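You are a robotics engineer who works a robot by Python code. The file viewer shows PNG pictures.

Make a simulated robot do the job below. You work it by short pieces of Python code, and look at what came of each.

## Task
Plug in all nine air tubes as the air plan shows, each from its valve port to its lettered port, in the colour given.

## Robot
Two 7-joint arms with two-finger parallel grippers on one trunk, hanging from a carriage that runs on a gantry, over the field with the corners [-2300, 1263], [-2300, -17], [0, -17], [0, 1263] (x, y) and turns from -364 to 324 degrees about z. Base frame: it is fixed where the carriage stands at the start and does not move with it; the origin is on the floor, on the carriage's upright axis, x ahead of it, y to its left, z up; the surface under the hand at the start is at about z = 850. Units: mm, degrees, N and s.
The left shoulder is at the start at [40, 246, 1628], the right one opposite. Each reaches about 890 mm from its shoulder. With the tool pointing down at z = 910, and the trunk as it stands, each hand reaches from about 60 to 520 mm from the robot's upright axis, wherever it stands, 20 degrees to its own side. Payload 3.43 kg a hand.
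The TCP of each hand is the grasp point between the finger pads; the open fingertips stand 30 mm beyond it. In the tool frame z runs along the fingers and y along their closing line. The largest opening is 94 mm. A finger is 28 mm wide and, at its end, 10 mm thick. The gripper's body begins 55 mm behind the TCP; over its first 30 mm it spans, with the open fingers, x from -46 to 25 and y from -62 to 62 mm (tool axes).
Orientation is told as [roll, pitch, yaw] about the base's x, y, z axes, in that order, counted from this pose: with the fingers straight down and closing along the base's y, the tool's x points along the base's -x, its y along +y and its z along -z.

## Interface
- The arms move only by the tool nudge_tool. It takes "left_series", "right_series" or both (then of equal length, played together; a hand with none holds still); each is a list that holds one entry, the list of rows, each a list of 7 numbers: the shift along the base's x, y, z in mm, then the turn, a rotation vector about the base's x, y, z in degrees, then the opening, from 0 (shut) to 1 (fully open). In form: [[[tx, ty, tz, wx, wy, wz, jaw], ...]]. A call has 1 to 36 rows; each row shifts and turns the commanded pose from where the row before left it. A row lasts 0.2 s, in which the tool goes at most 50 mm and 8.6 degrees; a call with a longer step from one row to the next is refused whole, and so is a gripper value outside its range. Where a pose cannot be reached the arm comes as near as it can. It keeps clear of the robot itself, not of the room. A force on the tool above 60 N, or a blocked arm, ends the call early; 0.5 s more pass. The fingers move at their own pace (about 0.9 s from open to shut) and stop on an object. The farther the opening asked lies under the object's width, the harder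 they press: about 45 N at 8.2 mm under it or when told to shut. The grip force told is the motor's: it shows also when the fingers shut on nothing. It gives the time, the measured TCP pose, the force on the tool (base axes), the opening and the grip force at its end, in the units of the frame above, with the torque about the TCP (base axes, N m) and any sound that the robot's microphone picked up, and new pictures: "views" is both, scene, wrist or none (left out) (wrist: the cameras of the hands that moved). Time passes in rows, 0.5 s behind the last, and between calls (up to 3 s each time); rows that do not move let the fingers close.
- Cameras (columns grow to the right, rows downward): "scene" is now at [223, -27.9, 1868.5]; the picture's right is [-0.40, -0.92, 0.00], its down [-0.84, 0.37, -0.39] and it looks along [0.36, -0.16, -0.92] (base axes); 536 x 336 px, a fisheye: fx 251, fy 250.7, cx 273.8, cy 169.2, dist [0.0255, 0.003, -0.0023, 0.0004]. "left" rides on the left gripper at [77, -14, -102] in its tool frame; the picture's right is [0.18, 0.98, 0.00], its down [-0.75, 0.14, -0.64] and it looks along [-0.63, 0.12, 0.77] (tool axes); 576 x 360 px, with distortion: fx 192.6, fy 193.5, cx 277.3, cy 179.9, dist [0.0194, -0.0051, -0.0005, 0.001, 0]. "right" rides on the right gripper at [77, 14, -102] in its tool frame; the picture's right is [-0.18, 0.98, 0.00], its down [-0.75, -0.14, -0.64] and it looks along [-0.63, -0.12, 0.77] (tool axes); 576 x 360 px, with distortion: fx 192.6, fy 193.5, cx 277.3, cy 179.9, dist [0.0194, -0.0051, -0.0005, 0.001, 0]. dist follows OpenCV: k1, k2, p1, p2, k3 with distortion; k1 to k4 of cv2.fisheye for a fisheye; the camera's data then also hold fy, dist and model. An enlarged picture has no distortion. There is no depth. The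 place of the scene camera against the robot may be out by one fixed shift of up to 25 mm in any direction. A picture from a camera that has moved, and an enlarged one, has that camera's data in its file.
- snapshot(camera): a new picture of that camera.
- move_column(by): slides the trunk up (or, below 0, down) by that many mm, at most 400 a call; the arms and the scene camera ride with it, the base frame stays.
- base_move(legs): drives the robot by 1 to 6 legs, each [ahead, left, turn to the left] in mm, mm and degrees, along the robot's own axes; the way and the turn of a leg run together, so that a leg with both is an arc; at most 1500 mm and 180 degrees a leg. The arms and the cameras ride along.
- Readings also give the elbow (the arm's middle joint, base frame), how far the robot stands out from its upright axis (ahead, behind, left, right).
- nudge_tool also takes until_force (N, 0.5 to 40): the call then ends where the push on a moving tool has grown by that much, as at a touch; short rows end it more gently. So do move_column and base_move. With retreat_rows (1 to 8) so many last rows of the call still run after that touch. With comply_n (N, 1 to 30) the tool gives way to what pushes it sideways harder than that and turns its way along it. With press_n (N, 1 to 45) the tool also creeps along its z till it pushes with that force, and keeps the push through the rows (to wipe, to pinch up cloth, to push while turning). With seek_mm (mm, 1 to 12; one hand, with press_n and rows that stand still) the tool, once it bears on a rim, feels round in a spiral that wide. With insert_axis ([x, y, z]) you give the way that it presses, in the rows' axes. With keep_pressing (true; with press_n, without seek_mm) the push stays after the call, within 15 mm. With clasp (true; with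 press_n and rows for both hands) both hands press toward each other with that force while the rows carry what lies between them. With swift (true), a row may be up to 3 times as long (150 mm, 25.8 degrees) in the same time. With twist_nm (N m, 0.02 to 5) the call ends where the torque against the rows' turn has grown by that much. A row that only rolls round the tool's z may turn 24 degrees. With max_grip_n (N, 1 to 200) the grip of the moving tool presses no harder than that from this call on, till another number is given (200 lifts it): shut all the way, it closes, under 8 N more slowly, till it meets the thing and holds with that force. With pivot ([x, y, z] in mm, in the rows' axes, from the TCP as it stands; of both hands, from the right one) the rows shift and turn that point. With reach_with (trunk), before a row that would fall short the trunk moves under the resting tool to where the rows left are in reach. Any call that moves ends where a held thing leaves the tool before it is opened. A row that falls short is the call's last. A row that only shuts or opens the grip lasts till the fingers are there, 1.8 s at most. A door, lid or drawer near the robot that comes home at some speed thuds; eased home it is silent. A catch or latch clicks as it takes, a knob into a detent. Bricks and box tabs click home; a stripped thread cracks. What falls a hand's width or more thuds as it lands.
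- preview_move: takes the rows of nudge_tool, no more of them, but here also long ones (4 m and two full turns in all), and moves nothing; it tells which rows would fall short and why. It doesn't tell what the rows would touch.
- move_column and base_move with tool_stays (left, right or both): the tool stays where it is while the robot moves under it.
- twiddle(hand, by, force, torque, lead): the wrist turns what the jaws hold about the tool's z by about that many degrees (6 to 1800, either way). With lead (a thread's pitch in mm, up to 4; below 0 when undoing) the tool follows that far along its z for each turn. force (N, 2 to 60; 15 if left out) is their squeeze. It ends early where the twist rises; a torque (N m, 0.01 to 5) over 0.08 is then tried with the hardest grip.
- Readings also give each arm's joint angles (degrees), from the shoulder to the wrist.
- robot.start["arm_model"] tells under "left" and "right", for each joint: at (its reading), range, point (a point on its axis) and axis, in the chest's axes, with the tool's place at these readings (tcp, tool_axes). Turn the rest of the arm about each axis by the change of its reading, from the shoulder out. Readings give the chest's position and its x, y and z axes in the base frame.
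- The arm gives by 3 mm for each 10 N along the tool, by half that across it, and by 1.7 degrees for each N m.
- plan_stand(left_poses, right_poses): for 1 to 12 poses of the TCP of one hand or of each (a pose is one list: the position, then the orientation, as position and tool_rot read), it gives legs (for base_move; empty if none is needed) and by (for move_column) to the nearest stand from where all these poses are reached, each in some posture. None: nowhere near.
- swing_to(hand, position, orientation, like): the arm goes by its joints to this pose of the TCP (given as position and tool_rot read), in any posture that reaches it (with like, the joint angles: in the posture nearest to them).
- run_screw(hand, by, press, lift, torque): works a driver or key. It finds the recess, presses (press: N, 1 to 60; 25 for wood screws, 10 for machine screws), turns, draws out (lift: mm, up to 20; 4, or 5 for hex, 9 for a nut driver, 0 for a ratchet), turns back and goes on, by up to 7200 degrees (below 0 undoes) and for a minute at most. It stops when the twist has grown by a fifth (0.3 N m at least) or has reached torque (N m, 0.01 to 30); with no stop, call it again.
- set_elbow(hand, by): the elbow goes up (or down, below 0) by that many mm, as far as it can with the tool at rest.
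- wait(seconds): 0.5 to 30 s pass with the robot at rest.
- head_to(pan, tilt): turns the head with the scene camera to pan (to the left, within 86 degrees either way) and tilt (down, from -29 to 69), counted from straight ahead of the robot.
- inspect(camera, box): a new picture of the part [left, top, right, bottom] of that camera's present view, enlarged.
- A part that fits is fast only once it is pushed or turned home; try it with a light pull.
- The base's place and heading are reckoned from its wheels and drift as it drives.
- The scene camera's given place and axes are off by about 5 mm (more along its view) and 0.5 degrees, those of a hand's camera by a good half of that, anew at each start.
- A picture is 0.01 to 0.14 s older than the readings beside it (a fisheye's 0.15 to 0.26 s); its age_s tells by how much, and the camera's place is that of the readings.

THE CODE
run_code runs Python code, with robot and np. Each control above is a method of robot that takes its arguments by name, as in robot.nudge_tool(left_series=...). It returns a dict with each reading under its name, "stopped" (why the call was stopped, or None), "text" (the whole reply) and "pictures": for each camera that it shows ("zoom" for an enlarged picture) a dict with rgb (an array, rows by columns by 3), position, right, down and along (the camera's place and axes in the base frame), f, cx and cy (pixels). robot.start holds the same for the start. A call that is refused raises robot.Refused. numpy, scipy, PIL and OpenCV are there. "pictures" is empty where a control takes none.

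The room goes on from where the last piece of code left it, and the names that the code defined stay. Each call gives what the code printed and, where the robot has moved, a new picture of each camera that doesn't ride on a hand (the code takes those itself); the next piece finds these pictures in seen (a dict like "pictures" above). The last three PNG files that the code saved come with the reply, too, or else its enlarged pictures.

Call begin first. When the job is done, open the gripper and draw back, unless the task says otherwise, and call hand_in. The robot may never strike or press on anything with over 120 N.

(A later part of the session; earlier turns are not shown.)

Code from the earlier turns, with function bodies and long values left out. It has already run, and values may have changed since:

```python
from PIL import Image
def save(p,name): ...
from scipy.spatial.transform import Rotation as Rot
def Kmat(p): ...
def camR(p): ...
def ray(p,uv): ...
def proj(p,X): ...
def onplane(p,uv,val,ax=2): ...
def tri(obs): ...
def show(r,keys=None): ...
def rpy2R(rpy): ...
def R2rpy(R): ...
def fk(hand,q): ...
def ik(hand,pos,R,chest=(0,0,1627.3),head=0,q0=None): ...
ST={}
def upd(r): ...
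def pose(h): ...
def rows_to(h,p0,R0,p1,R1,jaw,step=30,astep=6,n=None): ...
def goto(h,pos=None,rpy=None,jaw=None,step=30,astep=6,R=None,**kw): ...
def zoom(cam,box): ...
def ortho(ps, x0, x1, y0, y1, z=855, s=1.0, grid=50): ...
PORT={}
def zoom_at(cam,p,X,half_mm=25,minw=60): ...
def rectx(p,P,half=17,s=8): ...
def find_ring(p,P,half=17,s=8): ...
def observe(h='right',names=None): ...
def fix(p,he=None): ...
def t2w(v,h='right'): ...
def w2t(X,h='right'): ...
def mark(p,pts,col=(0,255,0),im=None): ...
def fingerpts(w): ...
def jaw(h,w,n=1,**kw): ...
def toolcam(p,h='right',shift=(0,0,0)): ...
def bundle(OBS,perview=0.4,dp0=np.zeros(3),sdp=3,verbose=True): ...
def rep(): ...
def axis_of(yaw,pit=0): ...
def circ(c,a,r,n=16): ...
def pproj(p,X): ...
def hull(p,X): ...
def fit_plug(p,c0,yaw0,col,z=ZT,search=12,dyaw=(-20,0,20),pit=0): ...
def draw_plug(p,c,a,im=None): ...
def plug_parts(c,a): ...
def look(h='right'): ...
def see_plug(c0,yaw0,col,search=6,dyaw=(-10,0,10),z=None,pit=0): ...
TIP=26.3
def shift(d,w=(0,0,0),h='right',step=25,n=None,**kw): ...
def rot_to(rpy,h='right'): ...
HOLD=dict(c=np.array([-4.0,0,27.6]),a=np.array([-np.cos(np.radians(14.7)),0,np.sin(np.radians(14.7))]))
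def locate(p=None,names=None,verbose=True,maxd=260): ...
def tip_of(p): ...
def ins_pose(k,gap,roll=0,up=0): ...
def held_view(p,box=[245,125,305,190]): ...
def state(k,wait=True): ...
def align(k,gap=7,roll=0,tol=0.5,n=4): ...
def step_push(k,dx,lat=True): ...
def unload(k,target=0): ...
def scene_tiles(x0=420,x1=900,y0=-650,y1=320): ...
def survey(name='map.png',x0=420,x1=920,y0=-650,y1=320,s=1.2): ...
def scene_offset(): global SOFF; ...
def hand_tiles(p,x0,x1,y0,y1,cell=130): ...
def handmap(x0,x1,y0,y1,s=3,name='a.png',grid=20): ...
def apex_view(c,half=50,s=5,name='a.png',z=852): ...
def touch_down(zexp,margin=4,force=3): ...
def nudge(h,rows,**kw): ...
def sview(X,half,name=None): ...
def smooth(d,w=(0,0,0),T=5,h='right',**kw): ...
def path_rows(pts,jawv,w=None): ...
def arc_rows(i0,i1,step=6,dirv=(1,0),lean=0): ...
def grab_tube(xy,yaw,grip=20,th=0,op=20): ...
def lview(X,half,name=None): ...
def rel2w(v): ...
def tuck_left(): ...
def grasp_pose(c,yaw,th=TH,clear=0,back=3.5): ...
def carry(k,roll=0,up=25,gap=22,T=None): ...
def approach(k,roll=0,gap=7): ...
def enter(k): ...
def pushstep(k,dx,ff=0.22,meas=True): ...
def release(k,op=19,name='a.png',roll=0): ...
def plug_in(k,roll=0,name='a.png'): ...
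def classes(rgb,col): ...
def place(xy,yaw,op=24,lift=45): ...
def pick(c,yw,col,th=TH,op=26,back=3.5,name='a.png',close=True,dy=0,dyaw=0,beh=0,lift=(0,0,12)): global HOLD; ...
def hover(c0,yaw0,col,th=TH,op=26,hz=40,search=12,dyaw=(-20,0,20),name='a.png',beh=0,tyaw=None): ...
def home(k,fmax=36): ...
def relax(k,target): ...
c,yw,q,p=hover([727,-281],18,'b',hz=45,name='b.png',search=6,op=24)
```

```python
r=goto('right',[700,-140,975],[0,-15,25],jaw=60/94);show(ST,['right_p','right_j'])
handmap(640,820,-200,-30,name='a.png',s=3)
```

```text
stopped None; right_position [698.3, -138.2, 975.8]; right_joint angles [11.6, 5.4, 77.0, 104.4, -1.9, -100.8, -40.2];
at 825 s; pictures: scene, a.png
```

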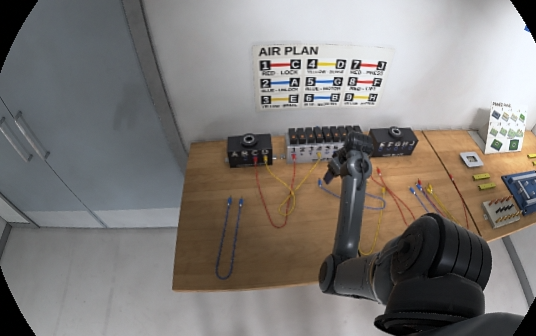

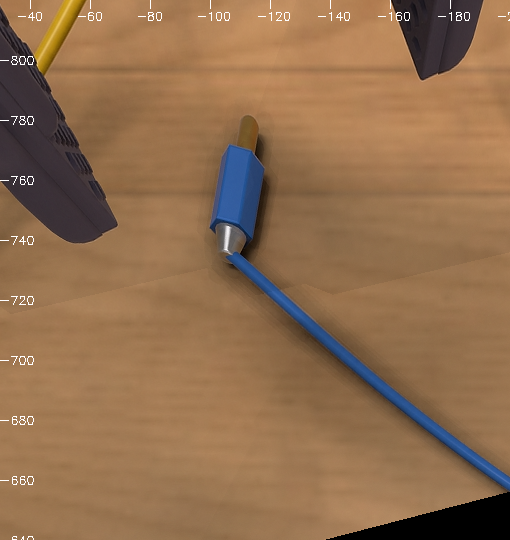

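```python
c,yw,q,p=hover([757,-110],-8,'b',hz=60,name='b.png',search=6,op=24)
if q>0.5:
    ok=pick(c,yw,'b',op=24,name='c.png')
    if ok and 9<ST['right_grip_width']<14:
        smooth([-25,0,80],T=2.4);r=upd(robot.move_column(by=110))
        P0,R0_=pose('right');smooth(np.array([690,40,1090])-P0,rot_to([0,-15,10]),T=4);show(ST,['right_p','right_j','right_c'])
        sview([660,-150,880],260,'a.png')
```

```text
plug [ 751.7  -108.88  856.3 ] yaw -9.1 q 0.80 tcp [ 746.12 -109.19  941.92] [745.8, -109.4, 940.8]
plug [ 752.96 -109.75  856.3 ] yaw -9.3 q 0.64 tcp [ 740.12 -106.82  910.49] [739.2, -105.2, 910.5]
plug [ 752.33 -108.47  856.3 ] yaw -10.3 q 0.19 tcp [ 740.05 -105.74  885.39] [739.6, -107.3, 885.7]
  >> ['stopped in row 8']
touch z -0.4 -0.6 [0.8, 0.3, -0.2]
in tool [-4.68  1.06 28.6 ] [-0.97 -0.02  0.25] q 0.17
width 12.2 45.3
stopped None; right_position [690.3, 40.4, 1089.5]; right_contact_force [-0.4, -0.5, 0.2]; right_joint angles [2.9, 9.5, 39.0, 104.9, 14.6, -98.8, -1.6];
at 844 s; pictures: scene, b.png, c.png, a.png
```

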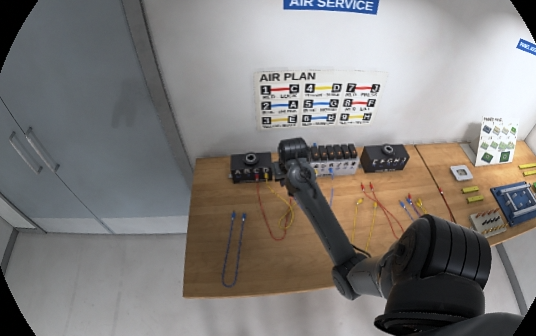

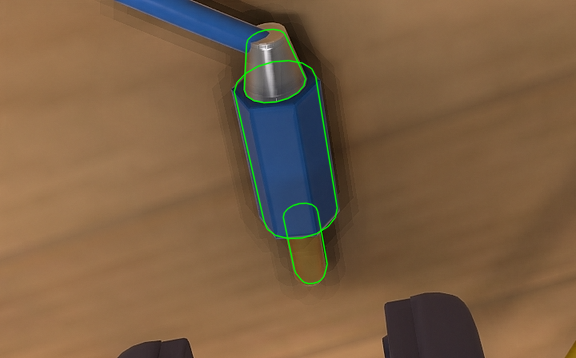

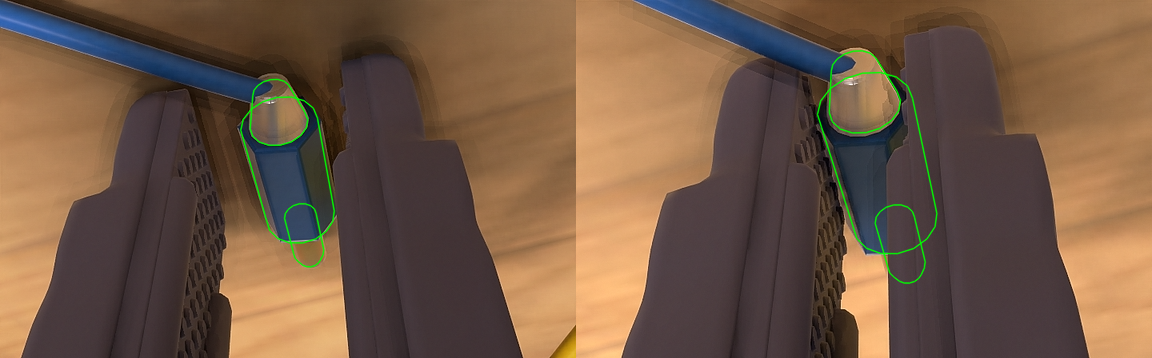

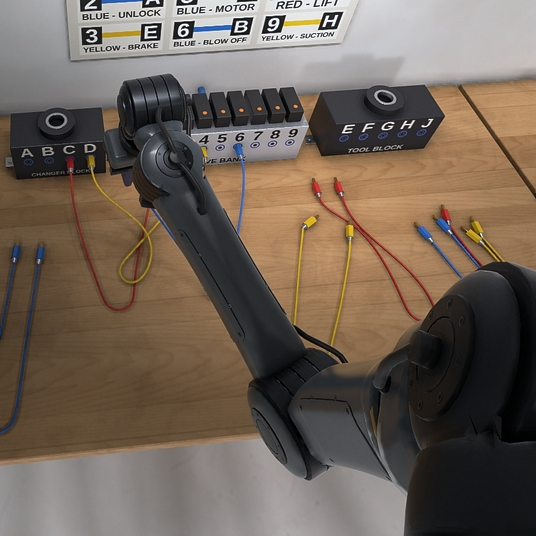

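```python
HOLD['c'][1]=0.1
P0,R0_=pose('right');smooth(np.array([700,185,1075])-P0,rot_to([0,-15,0]),T=4);show(ST,['right_p','right_j','right_c'])
r=upd(robot.move_column(by=-125));show(ST,['right_p','right_j','chest p'])
carry('B');show(ST,['right_p','right_j','right_c']);Image.fromarray(held_view(look())[0]).save('c.png')
print(plug_in('B'))
r=goto('right',[770,60,990],[0,-20,0]);r=goto('right',[790,-400,990],[0,-20,0])
survey('b.png',x0=380,x1=900,y0=-330,y1=330,s=1.3)
```

```text
stopped None; right_position [700.5, 185.3, 1073.8]; right_contact_force [1.4, 0.1, -1.1]; right_joint angles [14.4, 17.1, 14.9, 87.2, 21.5, -95.0, 21.7]; 
stopped None; right_position [700.8, 186.0, 950.2]; right_joint angles [14.3, 17.1, 15.3, 87.5, 20.1, -95.1, 22.7]; chest position [-0.2, 0.3, 1363.9]; 
stopped None; right_position [808.3, 177.7, 958.1]; right_contact_force [0.5, 0.2, -0.5]; right_joint angles [30.3, 22.6, 21.7, 62.9, 14.2, -87.0, 17.5]; 
 align 0 [ 6.27  0.97 -0.33] [-0.19  0.22 -0.14] corr [ 0.36 -0.2   0.47]
 align 1 [ 0.71 -0.33 -0.84] [-0.19  0.33 -0.24] corr [ 0.5  -0.33  0.62]
 align 2 [-1.98 -0.56  0.99] [-0.19  0.22 -0.14] corr [ 0.41 -0.53  0.45]
tip [ 9.2  -0.41 -0.32] F [-5.4, 0.5, 0.1] T [0.03, 0.12, 0.02] w 12.2
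  tip [10.1 -0.2 -0.4] F [-9.6, -2.3, 1.1] w 12.2
  >> ['heard: snap']
  tip [13.3 -0.5  0.1] F [-8.8, 0.7, -1.3] w 12.2
  tip [14.3 -0.3 -0.3] F [-12.2, 0.2, -0.7] w 12.2
  tip [15.  -0.5  0.9] F [-17.8, -1.8, 3.0] w 10.7
  tip [14.8 -0.3  0.2] F [-20.6, -2.1, 2.7] w 10.7
  tip [15.4 -0.5  0.1] F [-5.8, 2.4, -1.1] w 10.6
  tip [15.1 -0.3  0.9] F [5.6, 3.8, -6.3] w 10.6
  tip [15.6 -0.4  0.2] F [-1.9, 1.5, -1.8] w 10.6
open 19.1 [-0.1, -0.2, -0.3]
True
at 882 s; pictures: scene, c.png, a.png, b.png
```

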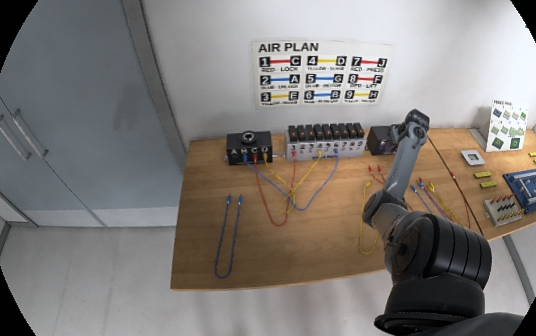

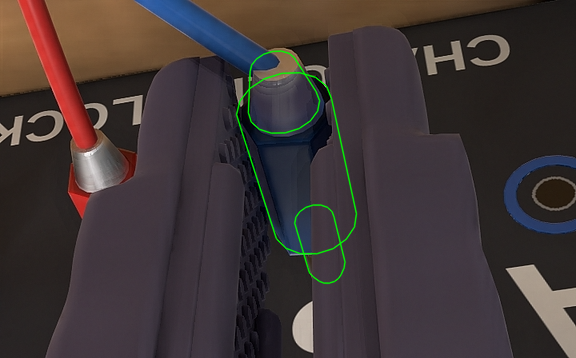

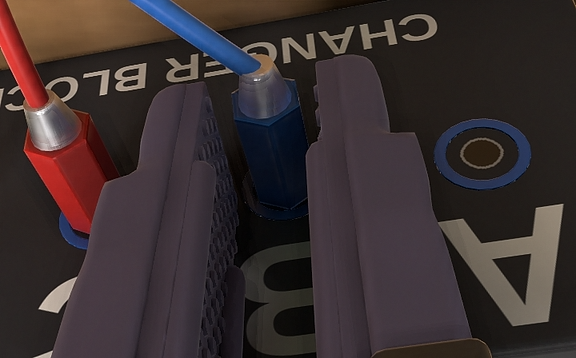

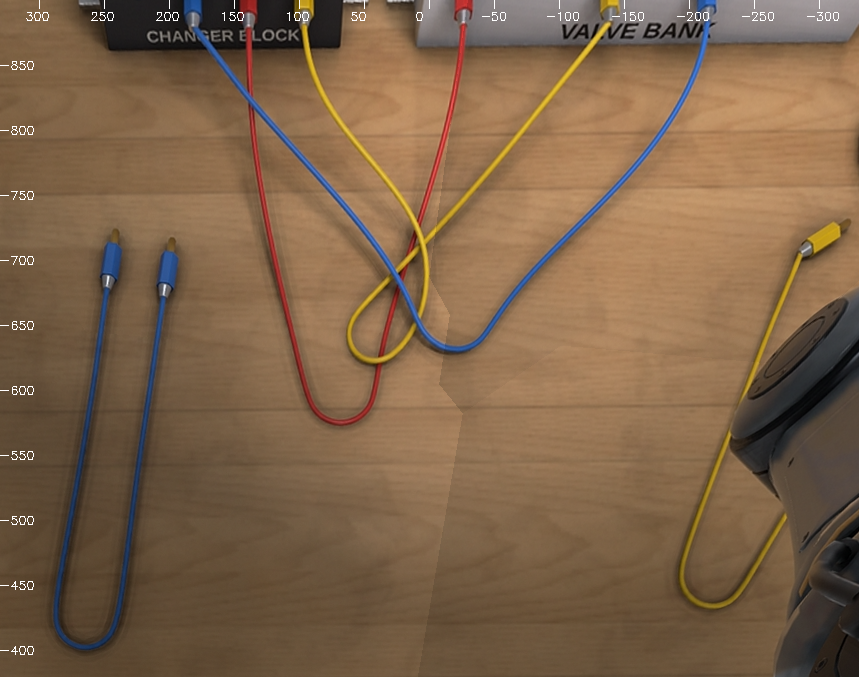

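```python
r=goto('right',[770,-60,990],[0,-20,0]);r=goto('right',[710,200,970],[0,-15,-5])
c,yw,q,p=hover([695,202],-5,'b',hz=45,name='b.png',search=12,op=24)
if q>0.5:
    ok=pick(c,yw,'b',op=24,name='c.png')
    if ok and 9<ST['right_grip_width']<14:
        HOLD['c'][1]=0.1
        smooth([40,20,35],T=2.4);carry('A',up=5,gap=25);show(ST,['right_p','right_j'])
        print(plug_in('A'));r=goto('right',[800,240,985],[0,-18,0],jaw=0.7);handmap(740,900,150,350,name='b.png',s=2.5)
```

```text
plug [692.68 204.08 856.3 ] yaw -9.2 q 0.86 tcp [683.76 204.98 926.19] [684.0, 204.7, 924.6]
plug [691.99 203.   856.3 ] yaw -9.1 q 0.79 tcp [678.41 204.72 906.02] [677.9, 204.7, 907.2]
plug [694.05 203.08 856.3 ] yaw -9.5 q 0.49 tcp [679.78 205.54 891.14] [678.6, 206.5, 891.1]
  >> ['stopped in row 14']
touch z 0.5 -0.0 [-0.8, 0.8, 0.3]
in tool [-4.98  1.   28.8 ] [-0.97  0.    0.26] q 0.49
width 12.1 44.7
stopped None; right_position [804.9, 217.1, 937.2]; right_joint angles [34.6, 21.7, 17.8, 54.6, 11.3, -81.7, 23.6]; 
no ring seen
 align 0 [ 7.83 -0.46 -1.92] [0.39 0.3  0.11] corr None
no ring seen
 align 1 [-2.78  0.94  0.68] [0.39 0.3  0.11] corr None
no ring seen
 align 2 [1.42 0.04 1.08] [0.39 0.3  0.11] corr None
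  >> ['stopped in row 19']
no ring seen
tip [ 8.47  0.24 -0.29] F [-0.2, 0.9, -4.7] T [0.04, 0.17, 0.03] w 12.1
no ring seen
  tip [10.9  0.1 -1.1] F [-10.9, -1.8, 1.3] w 12.1
no ring seen
  tip [13.3  0.7 -1. ] F [-8.4, -1.4, -1.5] w 12.1
  >> ['heard: snap']
no ring seen
  tip [14.3  0.1 -1.8] F [-14.1, -2.6, 0.5] w 12.1
no ring seen
  tip [14.2  0.4 -1.7] F [-21.2, -3.5, 3.4] w 12.1
no ring seen
  tip [14.   1.3 -1.5] F [-4.2, 2.2, -5.1] w 12.1
no ring seen
  tip [15.   1.2 -0.1] F [6.5, 2.9, -6.8] w 12.1
no ring seen
  tip [14.4  0.  -1.6] F [-3.6, -1.3, -0.1] w 12.1
no ring seen
  tip [14.6 -0.1 -1.3] F [1.4, 0.1, -2.3] w 12.1
open 19.7 [-0.7, -0.4, -0.6]
True
at 927 s; pictures: scene, c.png, a.png, b.png
```

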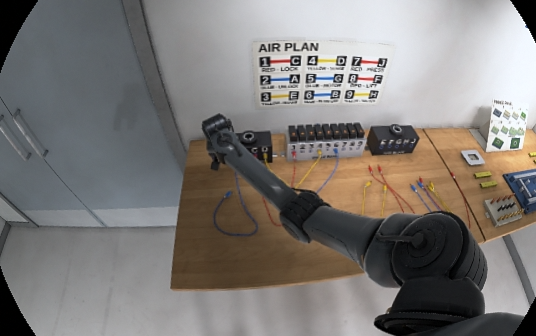

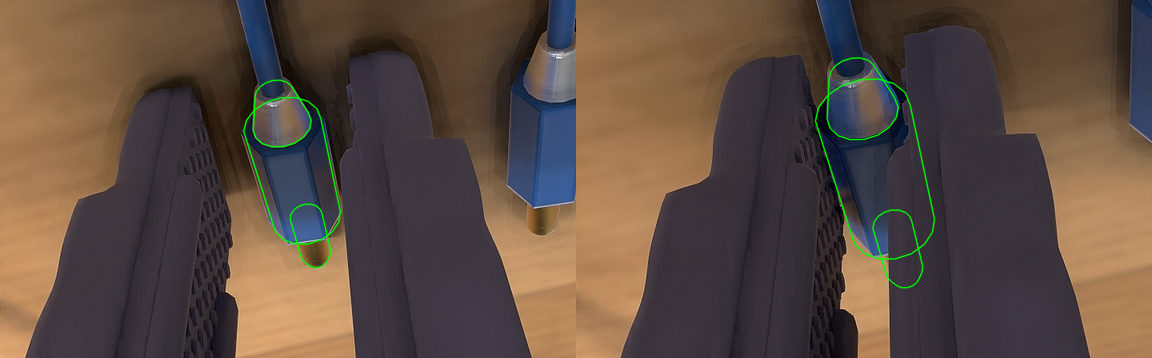

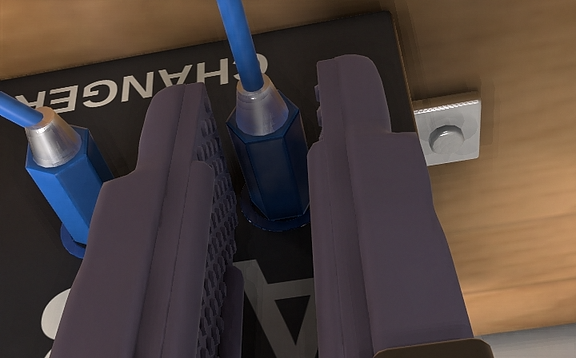

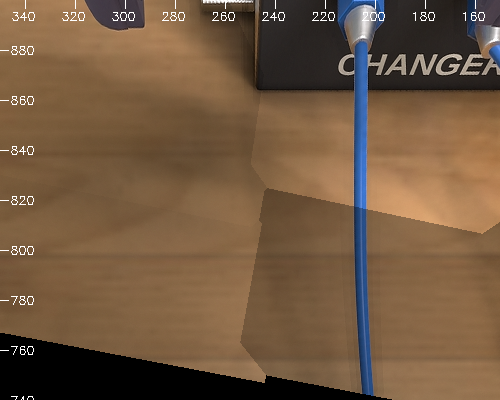

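```python
r=goto('right',[700,250,975],[0,-15,-10],jaw=0.7);handmap(630,800,170,330,name='b.png',s=2.5)
```

```text
at 928 s; pictures: scene, b.png
```

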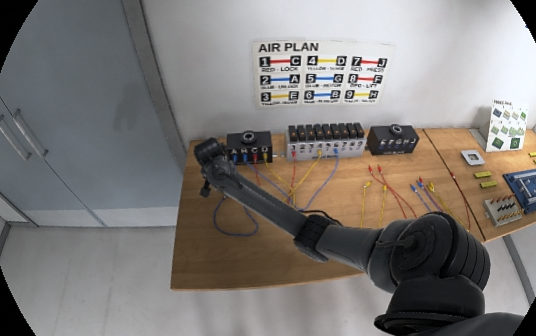

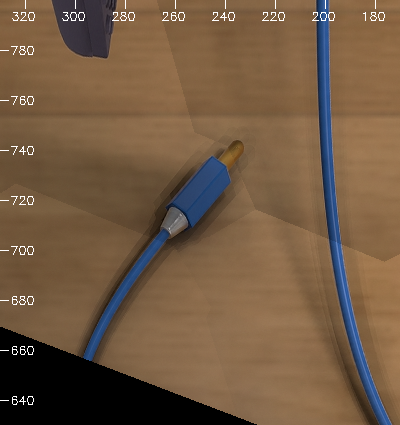

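```python
c,yw,q,p=hover([722,249],-38,'b',hz=55,name='b.png',search=6,op=24)
if q>0.5:
    ok=pick(c,yw,'b',op=24,name='c.png')
    if ok and 9<ST['right_grip_width']<14:
        HOLD['c'][1]=0.1
        smooth([0,0,100],rot_to([0,-15,-15]),T=3);r=upd(robot.move_column(by=200))
        P0,R0_=pose('right');smooth(np.array([690,10,1190])-P0,rot_to([0,-18,0]),T=5);show(ST,['right_p','right_j','right_c'])
        upd(robot.wait(seconds=1));sview([680,120,950],260,'a.png')
```

```text
plug [721.33 250.64 856.3 ] yaw -40.5 q 0.83 tcp [711.72 256.46 937.37] [710.6, 258.5, 937.9]
plug [721.53 250.31 856.3 ] yaw -40.7 q 0.79 tcp [712.01 259.98 907.54] [712.4, 260.5, 906.5]
plug [719.2  250.78 856.3 ] yaw -41.3 q 0.39 tcp [711.07 256.75 888.34] [711.6, 257.1, 890.1]
  >> ['stopped in row 11']
touch z -0.8 1.7 [0.5, -0.7, 0.7]
in tool [-6.68 -1.24 29.15] [-0.97 -0.03  0.26] q 0.42
width 12.5 44.8
stopped None; right_position [690.9, 9.1, 1190.7]; right_contact_force [-0.7, -0.1, 0.5]; right_joint angles [-2.2, 13.8, 37.1, 110.0, 21.9, -101.2, 4.3];
at 952 s; pictures: scene, b.png, c.png, a.png
```

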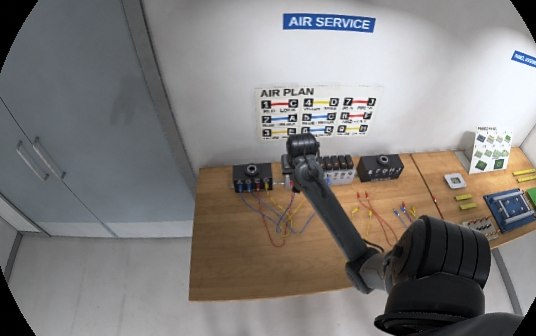

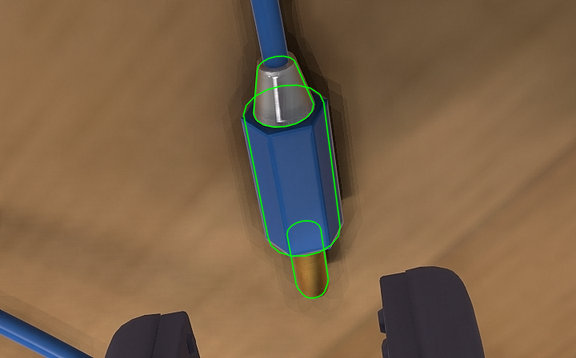

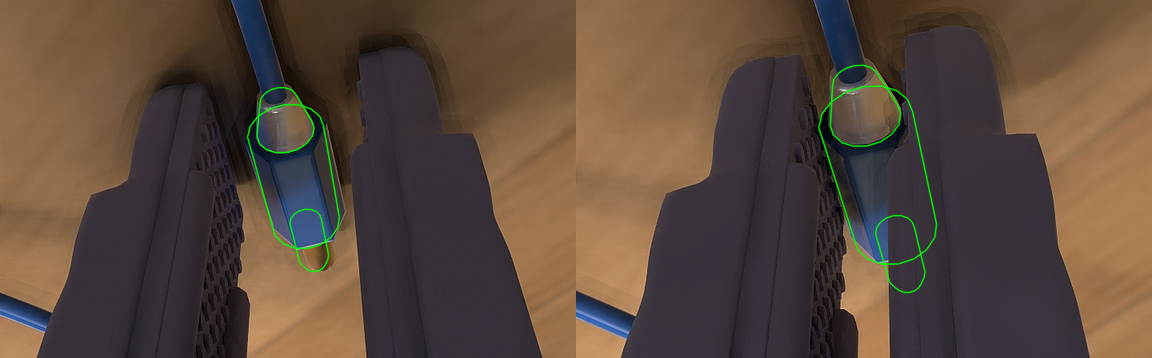

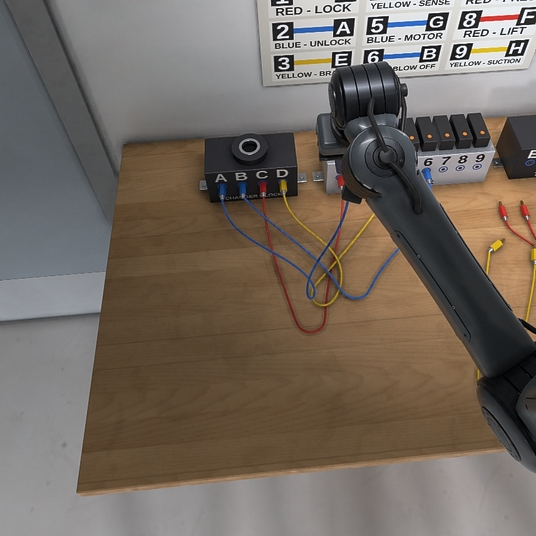

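```python
smooth([10,-160,-10],T=4);upd(robot.wait(seconds=1));show(ST,['right_p','right_j','right_c']);sview([700,50,950],220,'a.png')
r=upd(robot.move_column(by=-190));show(ST,['right_p','right_j','chest p']);sview([700,50,900],220,'b.png')
```

```text
stopped None; right_position [701.3, -150.8, 1180.4]; right_contact_force [0.4, 0.6, -0.8]; right_joint angles [1.7, 7.8, 66.0, 108.4, 17.4, -98.6, -21.8]; 
stopped None; right_position [700.5, -150.2, 992.1]; right_joint angles [2.1, 7.5, 66.6, 108.3, 15.5, -98.3, -20.7]; chest position [0.2, 0.2, 1374.0];
at 960 s; pictures: scene, a.png, b.png
```

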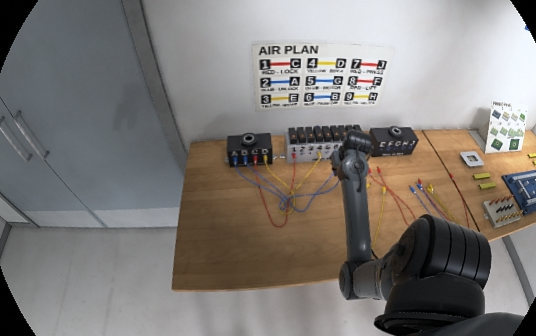

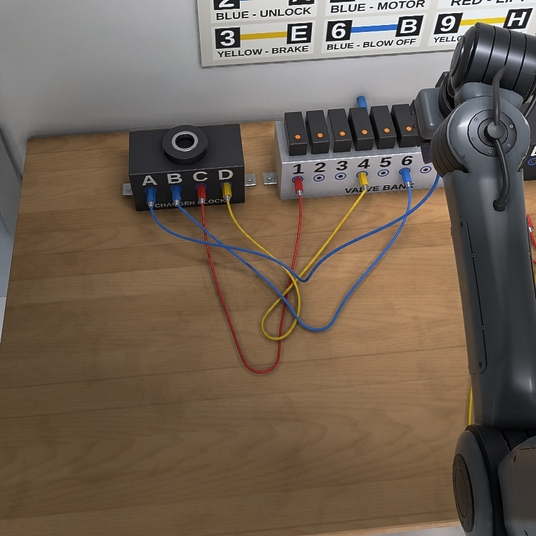

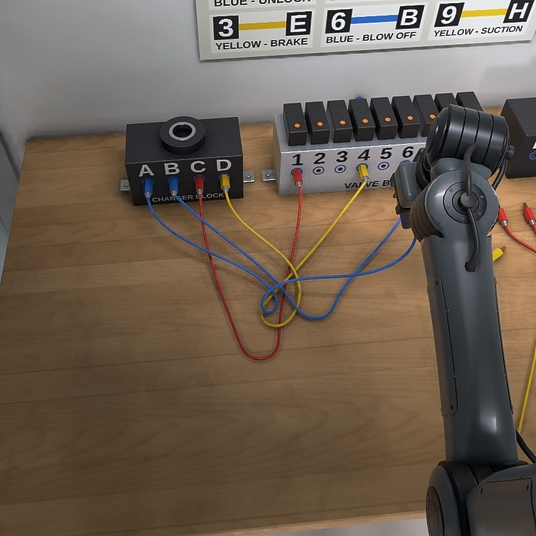

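```python
carry('2');Image.fromarray(held_view(look())[0]).save('c.png')
print(plug_in('2'))
r=goto('right',[790,-400,990],[0,-20,0],jaw=0.7)
survey('b.png',x0=480,x1=920,y0=-330,y1=280,s=1.4)
```

```text
align 0 [ 6.31  0.79 -1.76] [0.1  0.23 0.11] corr [0.47 0.21 0.46]
 align 1 [-0.3   0.22  0.11] [0.12 0.22 0.15] corr [-0.27 -0.7   0.43]
  >> ['stopped in row 18']
tip [ 8.86 -0.14 -0.63] F [0.9, 0.6, -0.6] T [0.01, -0.01, -0.03] w 12.5
  tip [9.6 0.  0.4] F [-8.4, -1.4, 3.3] w 12.5
  tip [10.9 -0.1 -0.6] F [-11.1, 0.1, -0.5] w 12.5
  >> ['heard: snap']
  tip [14.6  0.1 -0.3] F [-8.9, -1.3, -1.8] w 12.5
  tip [15.1 -0.3 -0.6] F [-15.7, 0.3, 2.3] w 12.5
  tip [14.6 -0.5 -0.5] F [-19.2, 0.0, 2.2] w 12.5
  tip [14.3 -0.1 -0.5] F [-3.8, 0.9, -4.4] w 12.5
  tip [14.7 -0.1 -0.1] F [5.4, 0.0, -5.6] w 12.5
  tip [14.7 -0.1 -0.1] F [-2.4, 0.2, -1.8] w 12.5
open 19.4 [0.0, -0.2, 0.4]
True
at 986 s; pictures: scene, c.png, a.png, b.png
```

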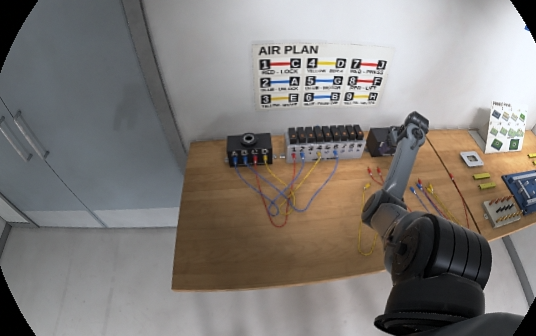

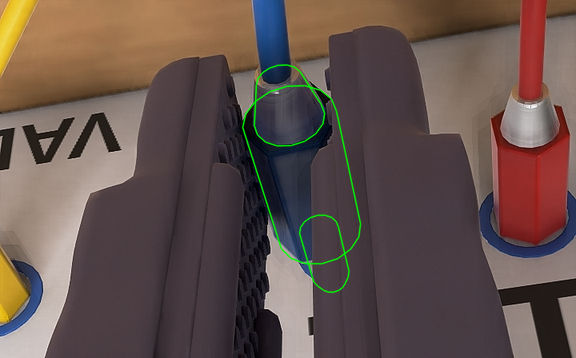

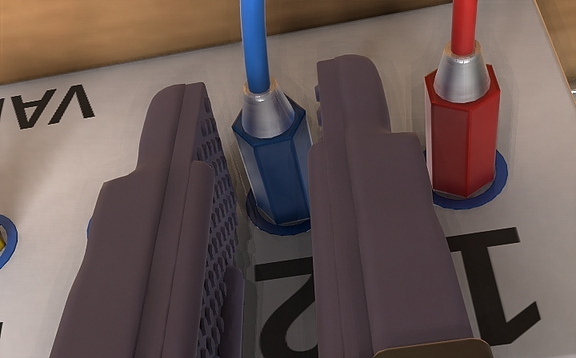

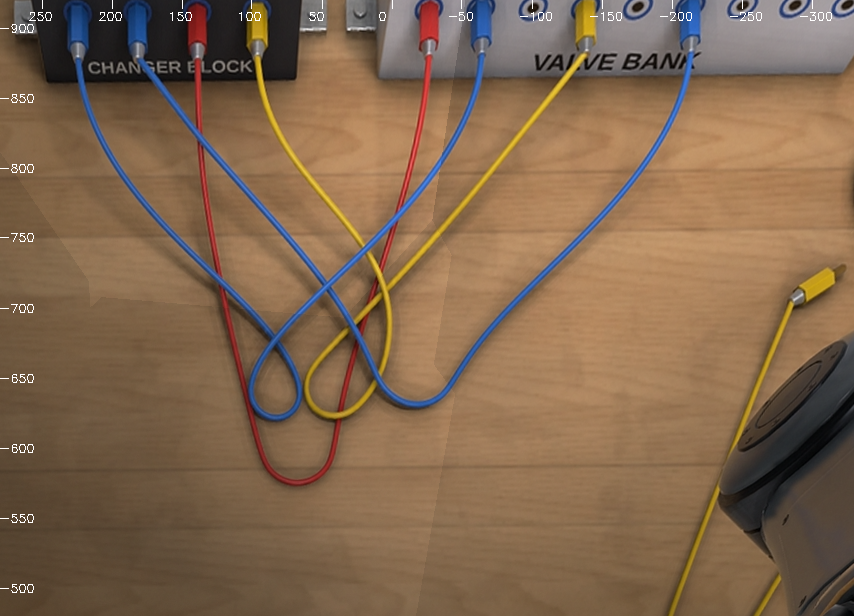

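```python
r=goto('right',[730,-290,965],[0,-15,-45],jaw=0.5);show(ST,['right_p','right_j'])
handmap(650,830,-420,-240,name='a.png',s=2.5)
c,yw,q,p=hover([720,-296],-60,'y',hz=45,name='b.png',search=12,op=24)
```

```text
stopped None; right_position [731.7, -289.5, 965.8]; right_joint angles [-4.6, 22.0, 69.8, 87.5, 33.0, -95.3, 4.3]; 
plug [ 711.55 -298.84  856.3 ] yaw -58.4 q 0.81 tcp [ 714.62 -286.3   927.52] [713.7, -285.8, 927.6]
at 990 s; pictures: scene, a.png, b.png
```

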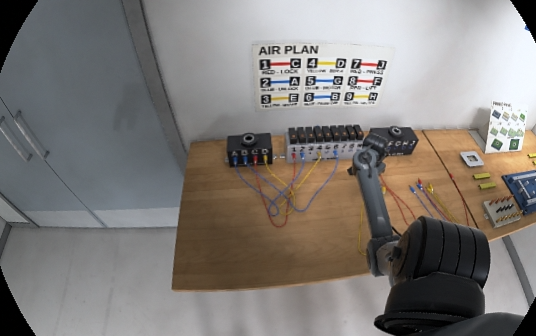

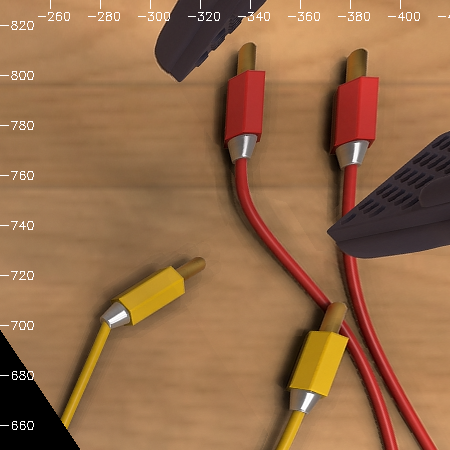

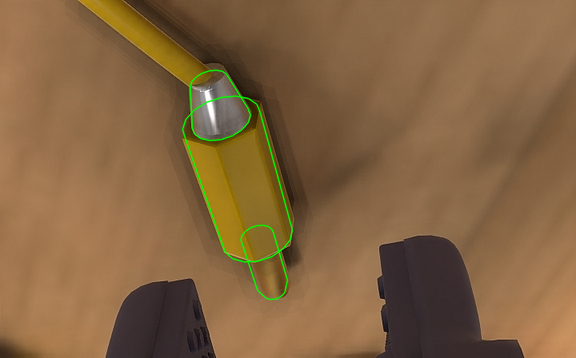

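```python
ok=pick(c,yw,'y',op=24,name='c.png')
if ok and 9<ST['right_grip_width']<14:
    HOLD['c'][1]=0.2
    smooth([10,20,85],rot_to([0,-15,-25]),T=3)
    P,R=ins_pose('3',60,0,50);P0,R0_=pose('right');smooth(P-P0,Rot.from_matrix(R@R0_.T).as_rotvec(degrees=True),T=4)
    carry('3',gap=18,up=22);show(ST,['right_p','right_j']);save(zoom('right',[170,60,400,215]),'b.png')
    print(plug_in('3'))
```

```text
plug [ 710.68 -299.27  856.3 ] yaw -58.7 q 0.78 tcp [ 704.42 -286.35  906.46] [704.2, -286.8, 905.2]
plug [ 711.26 -299.05  856.3 ] yaw -59.2 q 0.65 tcp [ 703.41 -289.3   888.34] [702.9, -290.8, 888.0]
  >> ['stopped in row 10']
touch z 0.9 -0.3 [0.8, 0.4, 1.2]
in tool [-5.18 -0.62 28.92] [-0.96 -0.01  0.26] q 0.53
width 10.8 44.6
stopped None; right_position [809.0, -87.4, 956.1]; right_joint angles [13.2, 21.1, 57.1, 79.6, 14.4, -89.1, -13.2]; 
 align 0 [5.16 1.12 0.56] [ 0.08 -0.28 -0.  ] corr [ 1.13 -0.26  0.02]
 align 1 [ 0.69 -0.91 -0.3 ] [ 0.06 -0.28  0.01] corr [ 1.1  -0.15 -0.01]
 align 2 [-0.24  0.1   0.13] [ 0.1  -0.19 -0.02] corr [ 1.06 -0.17 -0.38]
  >> ['stopped in row 17']
tip [ 8.58  0.26 -0.92] F [-3.0, 1.8, 1.1] T [0.02, 0.06, 0.07] w 10.8
  tip [ 8.6  0.4 -1.1] F [-6.8, -0.3, 1.4] w 10.8
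  tip [10.8 -0.1 -1.2] F [-12.1, 2.1, 1.8] w 10.8
  >> ['heard: snap']
  tip [14.2  0.1 -1.2] F [-11.1, -2.1, -0.5] w 10.8
  tip [14.7 -0.1 -1. ] F [-18.4, 0.2, 0.9] w 10.8
  tip [14.6  0.1 -0.8] F [-23.5, 2.1, 4.0] w 10.8
  tip [14.3 -0.1 -0.6] F [-3.8, 2.0, -4.4] w 10.8
  tip [14.7  0.1 -0.5] F [3.8, -0.8, -8.3] w 10.8
  tip [14.6 -0.1 -1.3] F [3.7, 0.2, -6.0] w 10.8
  tip [14.3  0.1 -1. ] F [6.9, 0.1, -5.8] w 10.8
  tip [14.4 -0.  -0.8] F [4.3, -0.4, -4.2] w 10.8
  tip [14.2  0.1 -0.9] F [-6.2, 0.4, 4.5] w 10.8
  tip [14.7 -0.1 -1. ] F [4.7, -0.9, -0.8] w 10.8
  tip [14.4  0.2 -1.2] F [-0.9, -0.8, 0.6] w 10.8
open 18.7 [0.6, 0.9, -0.7]
True
at 1035 s; pictures: scene, c.png, b.png, a.png
```

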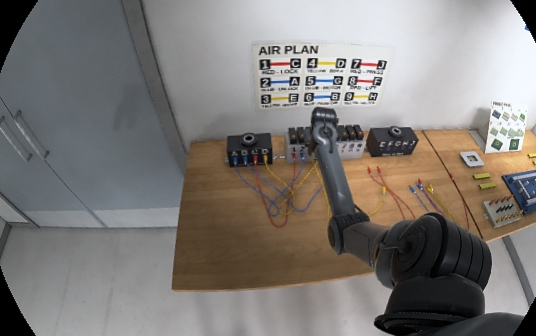

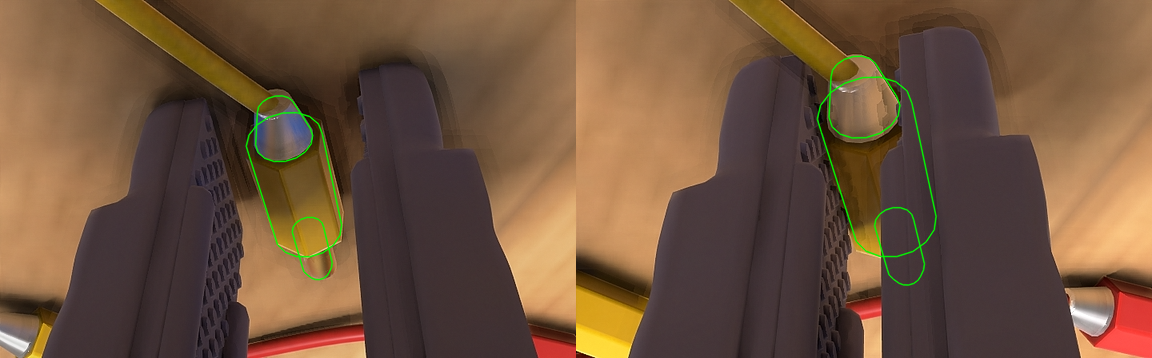

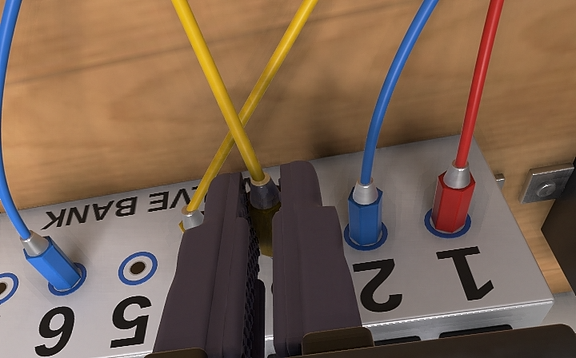

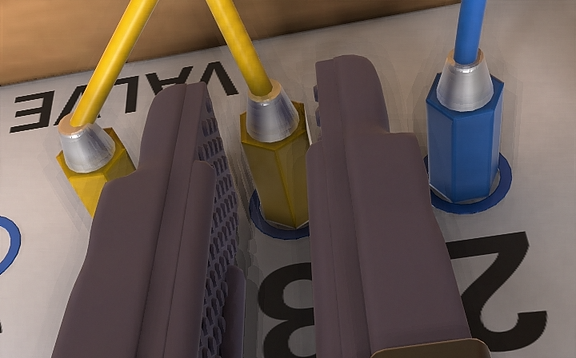

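```python
r=goto('right',[790,-370,985],[0,-20,0],jaw=0.5)
r=upd(robot.base_move(legs=[[0,0,-15]],tool_stays='right'));show(ST,['right_p','right_j','robot'])
r=upd(robot.base_move(legs=[[-10,-10,0]]));show(ST,['right_p','right_j','robot','chest p','left_p'])
r=upd(robot.head_to(pan=-68,tilt=50))
p,x=locate()
cp=np.array(ST['chest position']);hd=ST['robot x, y, heading'][2]
for k,th,roll in [('E',15,0),('F',15,0),('G',15,0),('G',20,0),('H',20,0),('H',20,15),('J',22,0),('J',22,20),('J',25,25)]:
    R=Rot.from_euler('x',-roll,degrees=True).as_matrix()@rpy2R([0,-th,0]);a=np.array([-np.cos(np.radians(th)),0,np.sin(np.radians(th))])
    P=PORT[k]+[27,0,0]-R@(np.array([-5,0,29.5])+TIP*a);out=[]
    for cz in(1300,1230,1160):
        q,e,pts=ik('right',P,R,(cp[0],cp[1],cz),hd,[20,45,80,50,0,-80,0]);out.append((round(q[3]),round(q[5]),round(e,1),round(pts[3][2])))
    print(k,th,roll,P,out)
handmap(650,860,-480,-270,name='a.png',s=2.5)
```

```text
stopped None; right_position [788.0, -368.2, 984.8]; right_joint angles [18.9, 28.0, 71.0, 71.6, 1.3, -86.1, -29.7]; robot x, y, heading [-4.8, -1.1, 46.2]; 
stopped None; left_position [171.6, 547.7, 1038.9]; right_position [788.8, -380.8, 983.8]; right_joint angles [18.9, 28.0, 71.0, 71.6, 1.3, -86.1, -29.7]; robot x, y, heading [-2.6, -15.8, 45.9]; chest position [0.0, -13.3, 1374.9]; 
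rings [('8', np.float64(8.34), 1.0), ('9', np.float64(8.34), 1.0), ('E', np.float64(8.37), 1.0)] corr [-0.62 -0.74  0.55 -0.06 -0.    0.03]
E 15 0 [ 856.79 -406.88  931.87] [(40, -79, np.float64(0.0), 1125), (48, -90, np.float64(0.0), 1062), (52, -98, np.float64(0.0), 1014)]
F 15 0 [ 856.91 -447.04  931.78] [(27, -74, np.float64(0.0), 1162), (39, -86, np.float64(0.0), 1089), (44, -94, np.float64(0.0), 1038)]
G 15 0 [ 857.12 -487.28  931.63] [(10, -66, np.float64(8.5), 1211), (23, -78, np.float64(0.0), 1136), (31, -88, np.float64(0.0), 1075)]
G 20 0 [ 854.8  -487.28  930.44] [(21, -67, np.float64(0.0), 1175), (36, -80, np.float64(0.0), 1094), (42, -89, np.float64(0.0), 1041)]
H 20 0 [ 855.05 -527.62  930.23] [(10, -62, np.float64(14.4), 1208), (10, -68, np.float64(0.8), 1171), (25, -81, np.float64(0.0), 1088)]
H 20 15 [ 855.05 -520.89  929.34] [(26, -61, np.float64(0.0), 1158), (39, -73, np.float64(0.0), 1083), (45, -82, np.float64(0.0), 1029)]
J 22 0 [ 853.85 -567.5   929.87] [(10, -59, np.float64(28.9), 1208), (10, -66, np.float64(15.1), 1170), (10, -72, np.float64(7.4), 1134)]
J 22 20 [ 853.85 -558.78  928.34] [(13, -50, np.float64(0.1), 1192), (35, -66, np.float64(0.0), 1093), (41, -75, np.float64(0.0), 1037)]
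J 25 25 [ 852.54 -557.09  926.71] [(31, -53, np.float64(0.0), 1138), (44, -64, np.float64(0.0), 1065), (50, -73, np.float64(0.0), 1010)]
at 1042 s; pictures: scene, a.png
```

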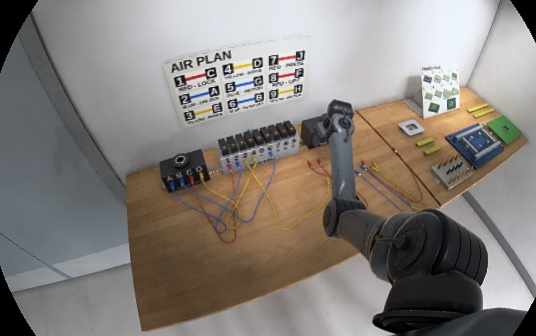

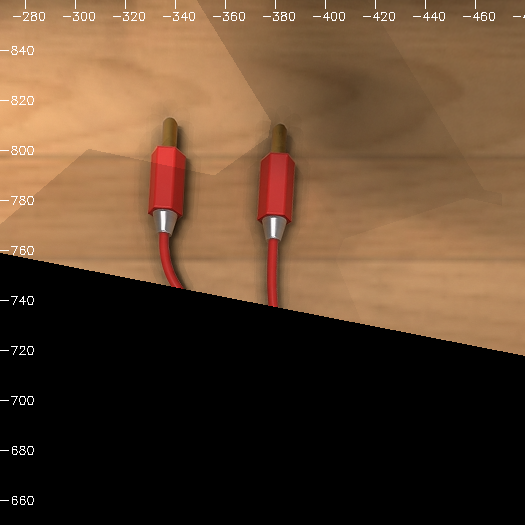

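```python
def column_to(z):
    for i in range(2):
        d=z-ST['chest position'][2]
        if abs(d)<8: break
        r=upd(robot.move_column(by=float(d),tool_stays='right'))
    print('chest',ST['chest position'],ST['right_joint angles'],ST['right_elbow'])
c,yw,q,p=hover([786,-380],-3,'r',th=18,hz=45,name='b.png',search=6,op=24)
column_to(1310)
if q>0.5:
    ok=pick(c,yw,'r',th=18,op=24,name='c.png')
    if ok and 9<ST['right_grip_width']<14:
        HOLD['c'][1]=0.2
        smooth([5,-20,35],T=2);carry('F',up=5,gap=25);column_to(1240)
        print(plug_in('F'));column_to(1320)
        r=goto('right',[770,-370,965],[0,-18,0],jaw=0.6);handmap(700,880,-470,-280,name='b.png',s=2.5)
```

```text
plug [ 782.99 -381.04  856.3 ] yaw -3.5 q 0.79 tcp [ 772.29 -379.41  929.33] [773.5, -381.3, 928.6]
chest [1.1, -13.0, 1309.3] [17.0, 26.8, 69.4, 76.2, 5.2, -90.1, -28.5] [400.5, -207.4, 1038.6]
plug [ 782.74 -381.64  856.3 ] yaw -3.2 q 0.63 tcp [ 769.57 -378.07  906.44] [768.7, -377.0, 906.8]
plug [ 784.31 -381.74  856.3 ] yaw -3.3 q 0.49 tcp [ 768.58 -379.75  889.05] [766.1, -379.9, 888.4]
  >> ['stopped in row 11']
touch z -0.3 0.1 [-1.2, 0.6, 0.0]
in tool [-3.3   1.49 29.27] [-0.95  0.    0.31] q 0.47
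width 12.3 44.9
chest [0.1, -13.1, 1242.2] [21.9, 41.9, 71.9, 63.6, 0.7, -93.4, -32.4] [452.8, -260.4, 1031.6]
 align 0 [ 4.52  0.1  -1.41] [ 0.33  0.1  -0.26] corr [ 1.21  0.03 -0.71]
 align 1 [0.76 0.36 0.43] [ 0.14 -0.04  0.18] corr [-1.18 -0.34 -0.65]
  >> ['stopped in row 11']
tip [-0.7  -1.02 -1.34] F [-2.1, 1.3, 0.3] T [0.05, 0.04, 0.0] w 12.3
  >> ['stopped in row 12']
tip [6.63 0.16 0.15] F [-0.3, -1.2, -0.3] T [-0.02, 0.05, -0.04] w 12.3
  tip [7.7 0.1 0.1] F [-10.2, 0.0, 3.2] w 12.3
  >> ['heard: snap']
  tip [11.6  0.4 -0.1] F [-9.3, -1.2, 2.1] w 12.3
  tip [12.8  0.2  0.7] F [-8.9, -1.9, -1.0] w 12.3
  tip [12.2 -0.1 -0.2] F [-17.3, 0.5, 2.3] w 12.3
  tip [12.3  0.1 -0.3] F [-20.0, -0.6, -0.1] w 12.3
  tip [12.4  0.1 -0. ] F [-4.6, -1.3, -3.8] w 12.3
  tip [12.5  0.   0.2] F [6.5, -0.7, -5.7] w 12.3
  tip [12.3 -0.2 -0.1] F [-3.4, 1.8, -0.7] w 12.3
open 19.2 [0.4, -0.2, -0.7]
True
chest [0.3, -13.2, 1319.3] [22.5, 43.3, 71.4, 55.2, 0.2, -86.6, -31.5] [456.4, -259.3, 1111.9]
at 1089 s; pictures: scene, c.png, a.png, b.png
```

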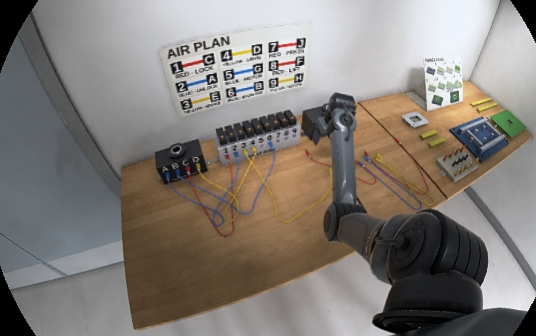

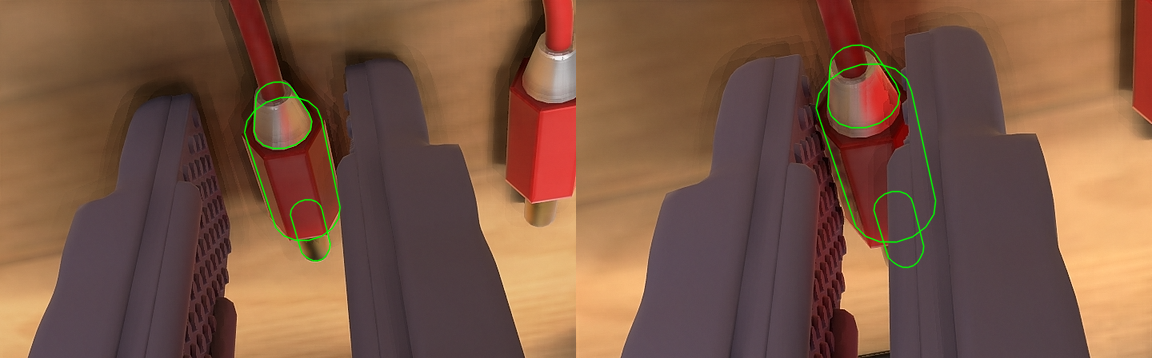

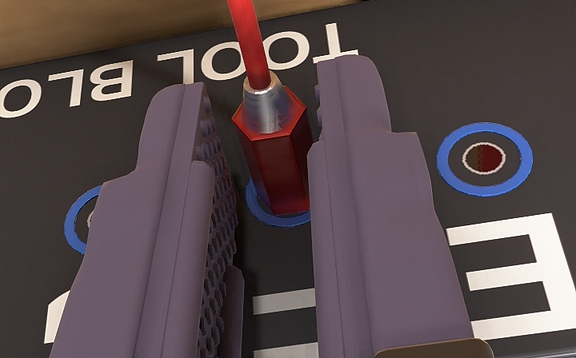

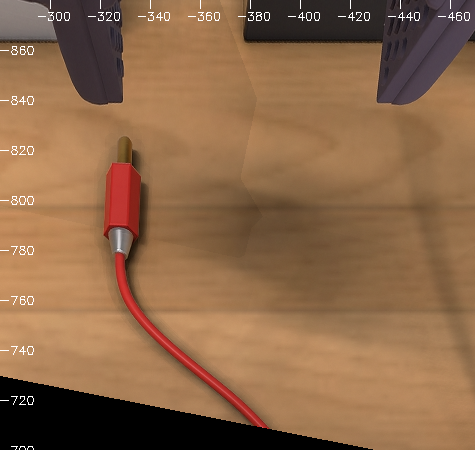

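```python
column_to(1390)
c,yw,q,p=hover([686,-367],-20,'y',th=18,hz=60,name='b.png',search=12,op=24)
save(zoom('right',[170,30,400,200]),'a.png');show(ST,['right_j'])
```

```text
chest [-0.3, -13.7, 1388.2] [16.8, 24.1, 71.1, 73.2, 2.4, -85.0, -30.0] [390.4, -198.7, 1107.9]
plug [ 684.93 -367.42  856.3 ] yaw -20.5 q 0.81 tcp [ 670.52 -364.62  945.82] [669.2, -363.0, 944.9]
stopped None; right_joint angles [5.8, 9.7, 69.5, 94.0, 13.8, -86.9, -17.8];
at 1092 s; pictures: scene, b.png, a.png
```

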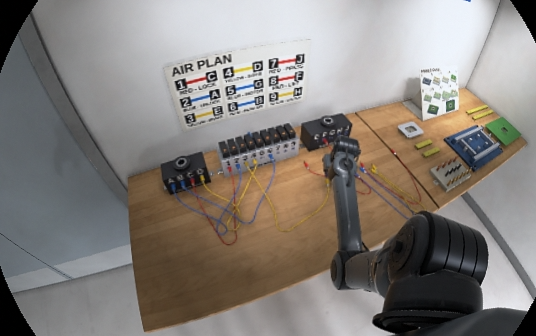

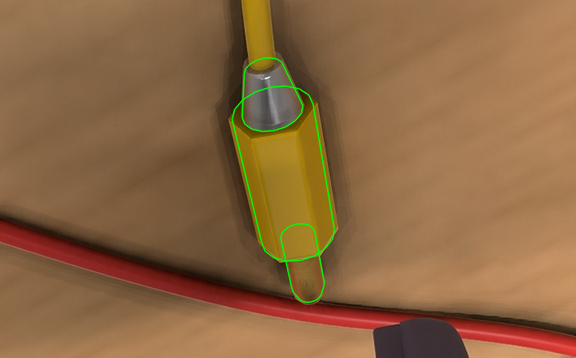

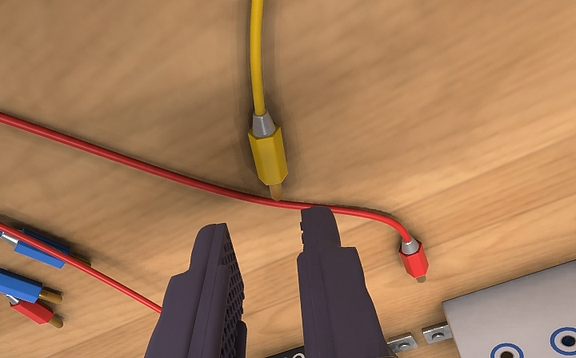

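```python
ok=pick(c,yw,'y',th=18,op=24,name='c.png')
if ok and 9<ST['right_grip_width']<14:
    HOLD['c'][1]=0.2
    smooth([20,-5,55],T=2);carry('E',up=20,gap=30);column_to(1270)
    print(plug_in('E'));column_to(1350)
    r=goto('right',[780,-150,985],[0,-18,0],jaw=0.6)
    survey('b.png',x0=400,x1=920,y0=-780,y1=-220,s=1.4)
```

```text
plug [ 683.18 -364.81  856.3 ] yaw -20.7 q 0.58 tcp [ 675.35 -361.68  904.9 ] [674.7, -361.8, 907.2]
plug [ 685.37 -366.26  856.3 ] yaw -20.0 q 0.34 tcp [ 669.81 -360.83  890.65] [668.8, -360.3, 891.3]
  >> ['stopped in row 14']
touch z 0.9 0.3 [-0.2, 0.3, 0.5]
in tool [-4.03 -1.01 29.48] [-0.95  0.02  0.31] q 0.23
width 12.3 44.6
chest [-1.3, -13.0, 1273.1] [20.9, 35.7, 69.2, 70.8, 2.2, -94.9, -29.7] [434.5, -234.9, 1035.8]
 align 0 [6.97 2.04 1.91] [-0.01  0.22  0.13] corr [ 1.77  0.94 -0.56]
 align 1 [ 0.04 -0.22 -0.  ] [-0.04  0.03  0.01] corr [ 0.29 -0.85  0.55]
  >> ['stopped in row 13']
tip [ 4.95 -0.09  0.98] F [-1.2, 0.2, 2.2] T [0.0, -0.07, 0.02] w 12.3
  tip [ 5.5 -0.1  0.4] F [-2.6, 1.3, 0.3] w 12.3
  tip [7.7 0.5 0.5] F [-7.1, -1.3, -0.7] w 12.3
  tip [11.7 -0.   1. ] F [-8.7, -0.4, 0.3] w 12.3
  >> ['heard: snap']
  tip [13.2 -0.4  0.5] F [-13.4, -1.0, 0.1] w 12.3
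  tip [13.4 -0.6  0.6] F [-18.8, 0.7, 1.5] w 12.3
  tip [13.6  0.2  0.5] F [-21.9, -2.3, -0.7] w 12.3
  tip [13.5  0.5  0.5] F [-9.9, 0.2, -1.0] w 12.3
  tip [13.6  0.3  1. ] F [6.4, -0.7, -5.2] w 12.3
  tip [13.4  0.6  0.7] F [-0.2, 0.1, -4.6] w 12.3
  tip [13.3  0.6  0.6] F [-1.3, 0.5, -1.3] w 12.3
open 19.4 [0.0, -0.4, 0.1]
True
chest [-0.2, -12.0, 1344.5] [22.4, 37.8, 68.6, 59.1, 1.9, -85.5, -29.9] [445.3, -238.5, 1118.3]
at 1135 s; pictures: scene, c.png, a.png, b.png
```

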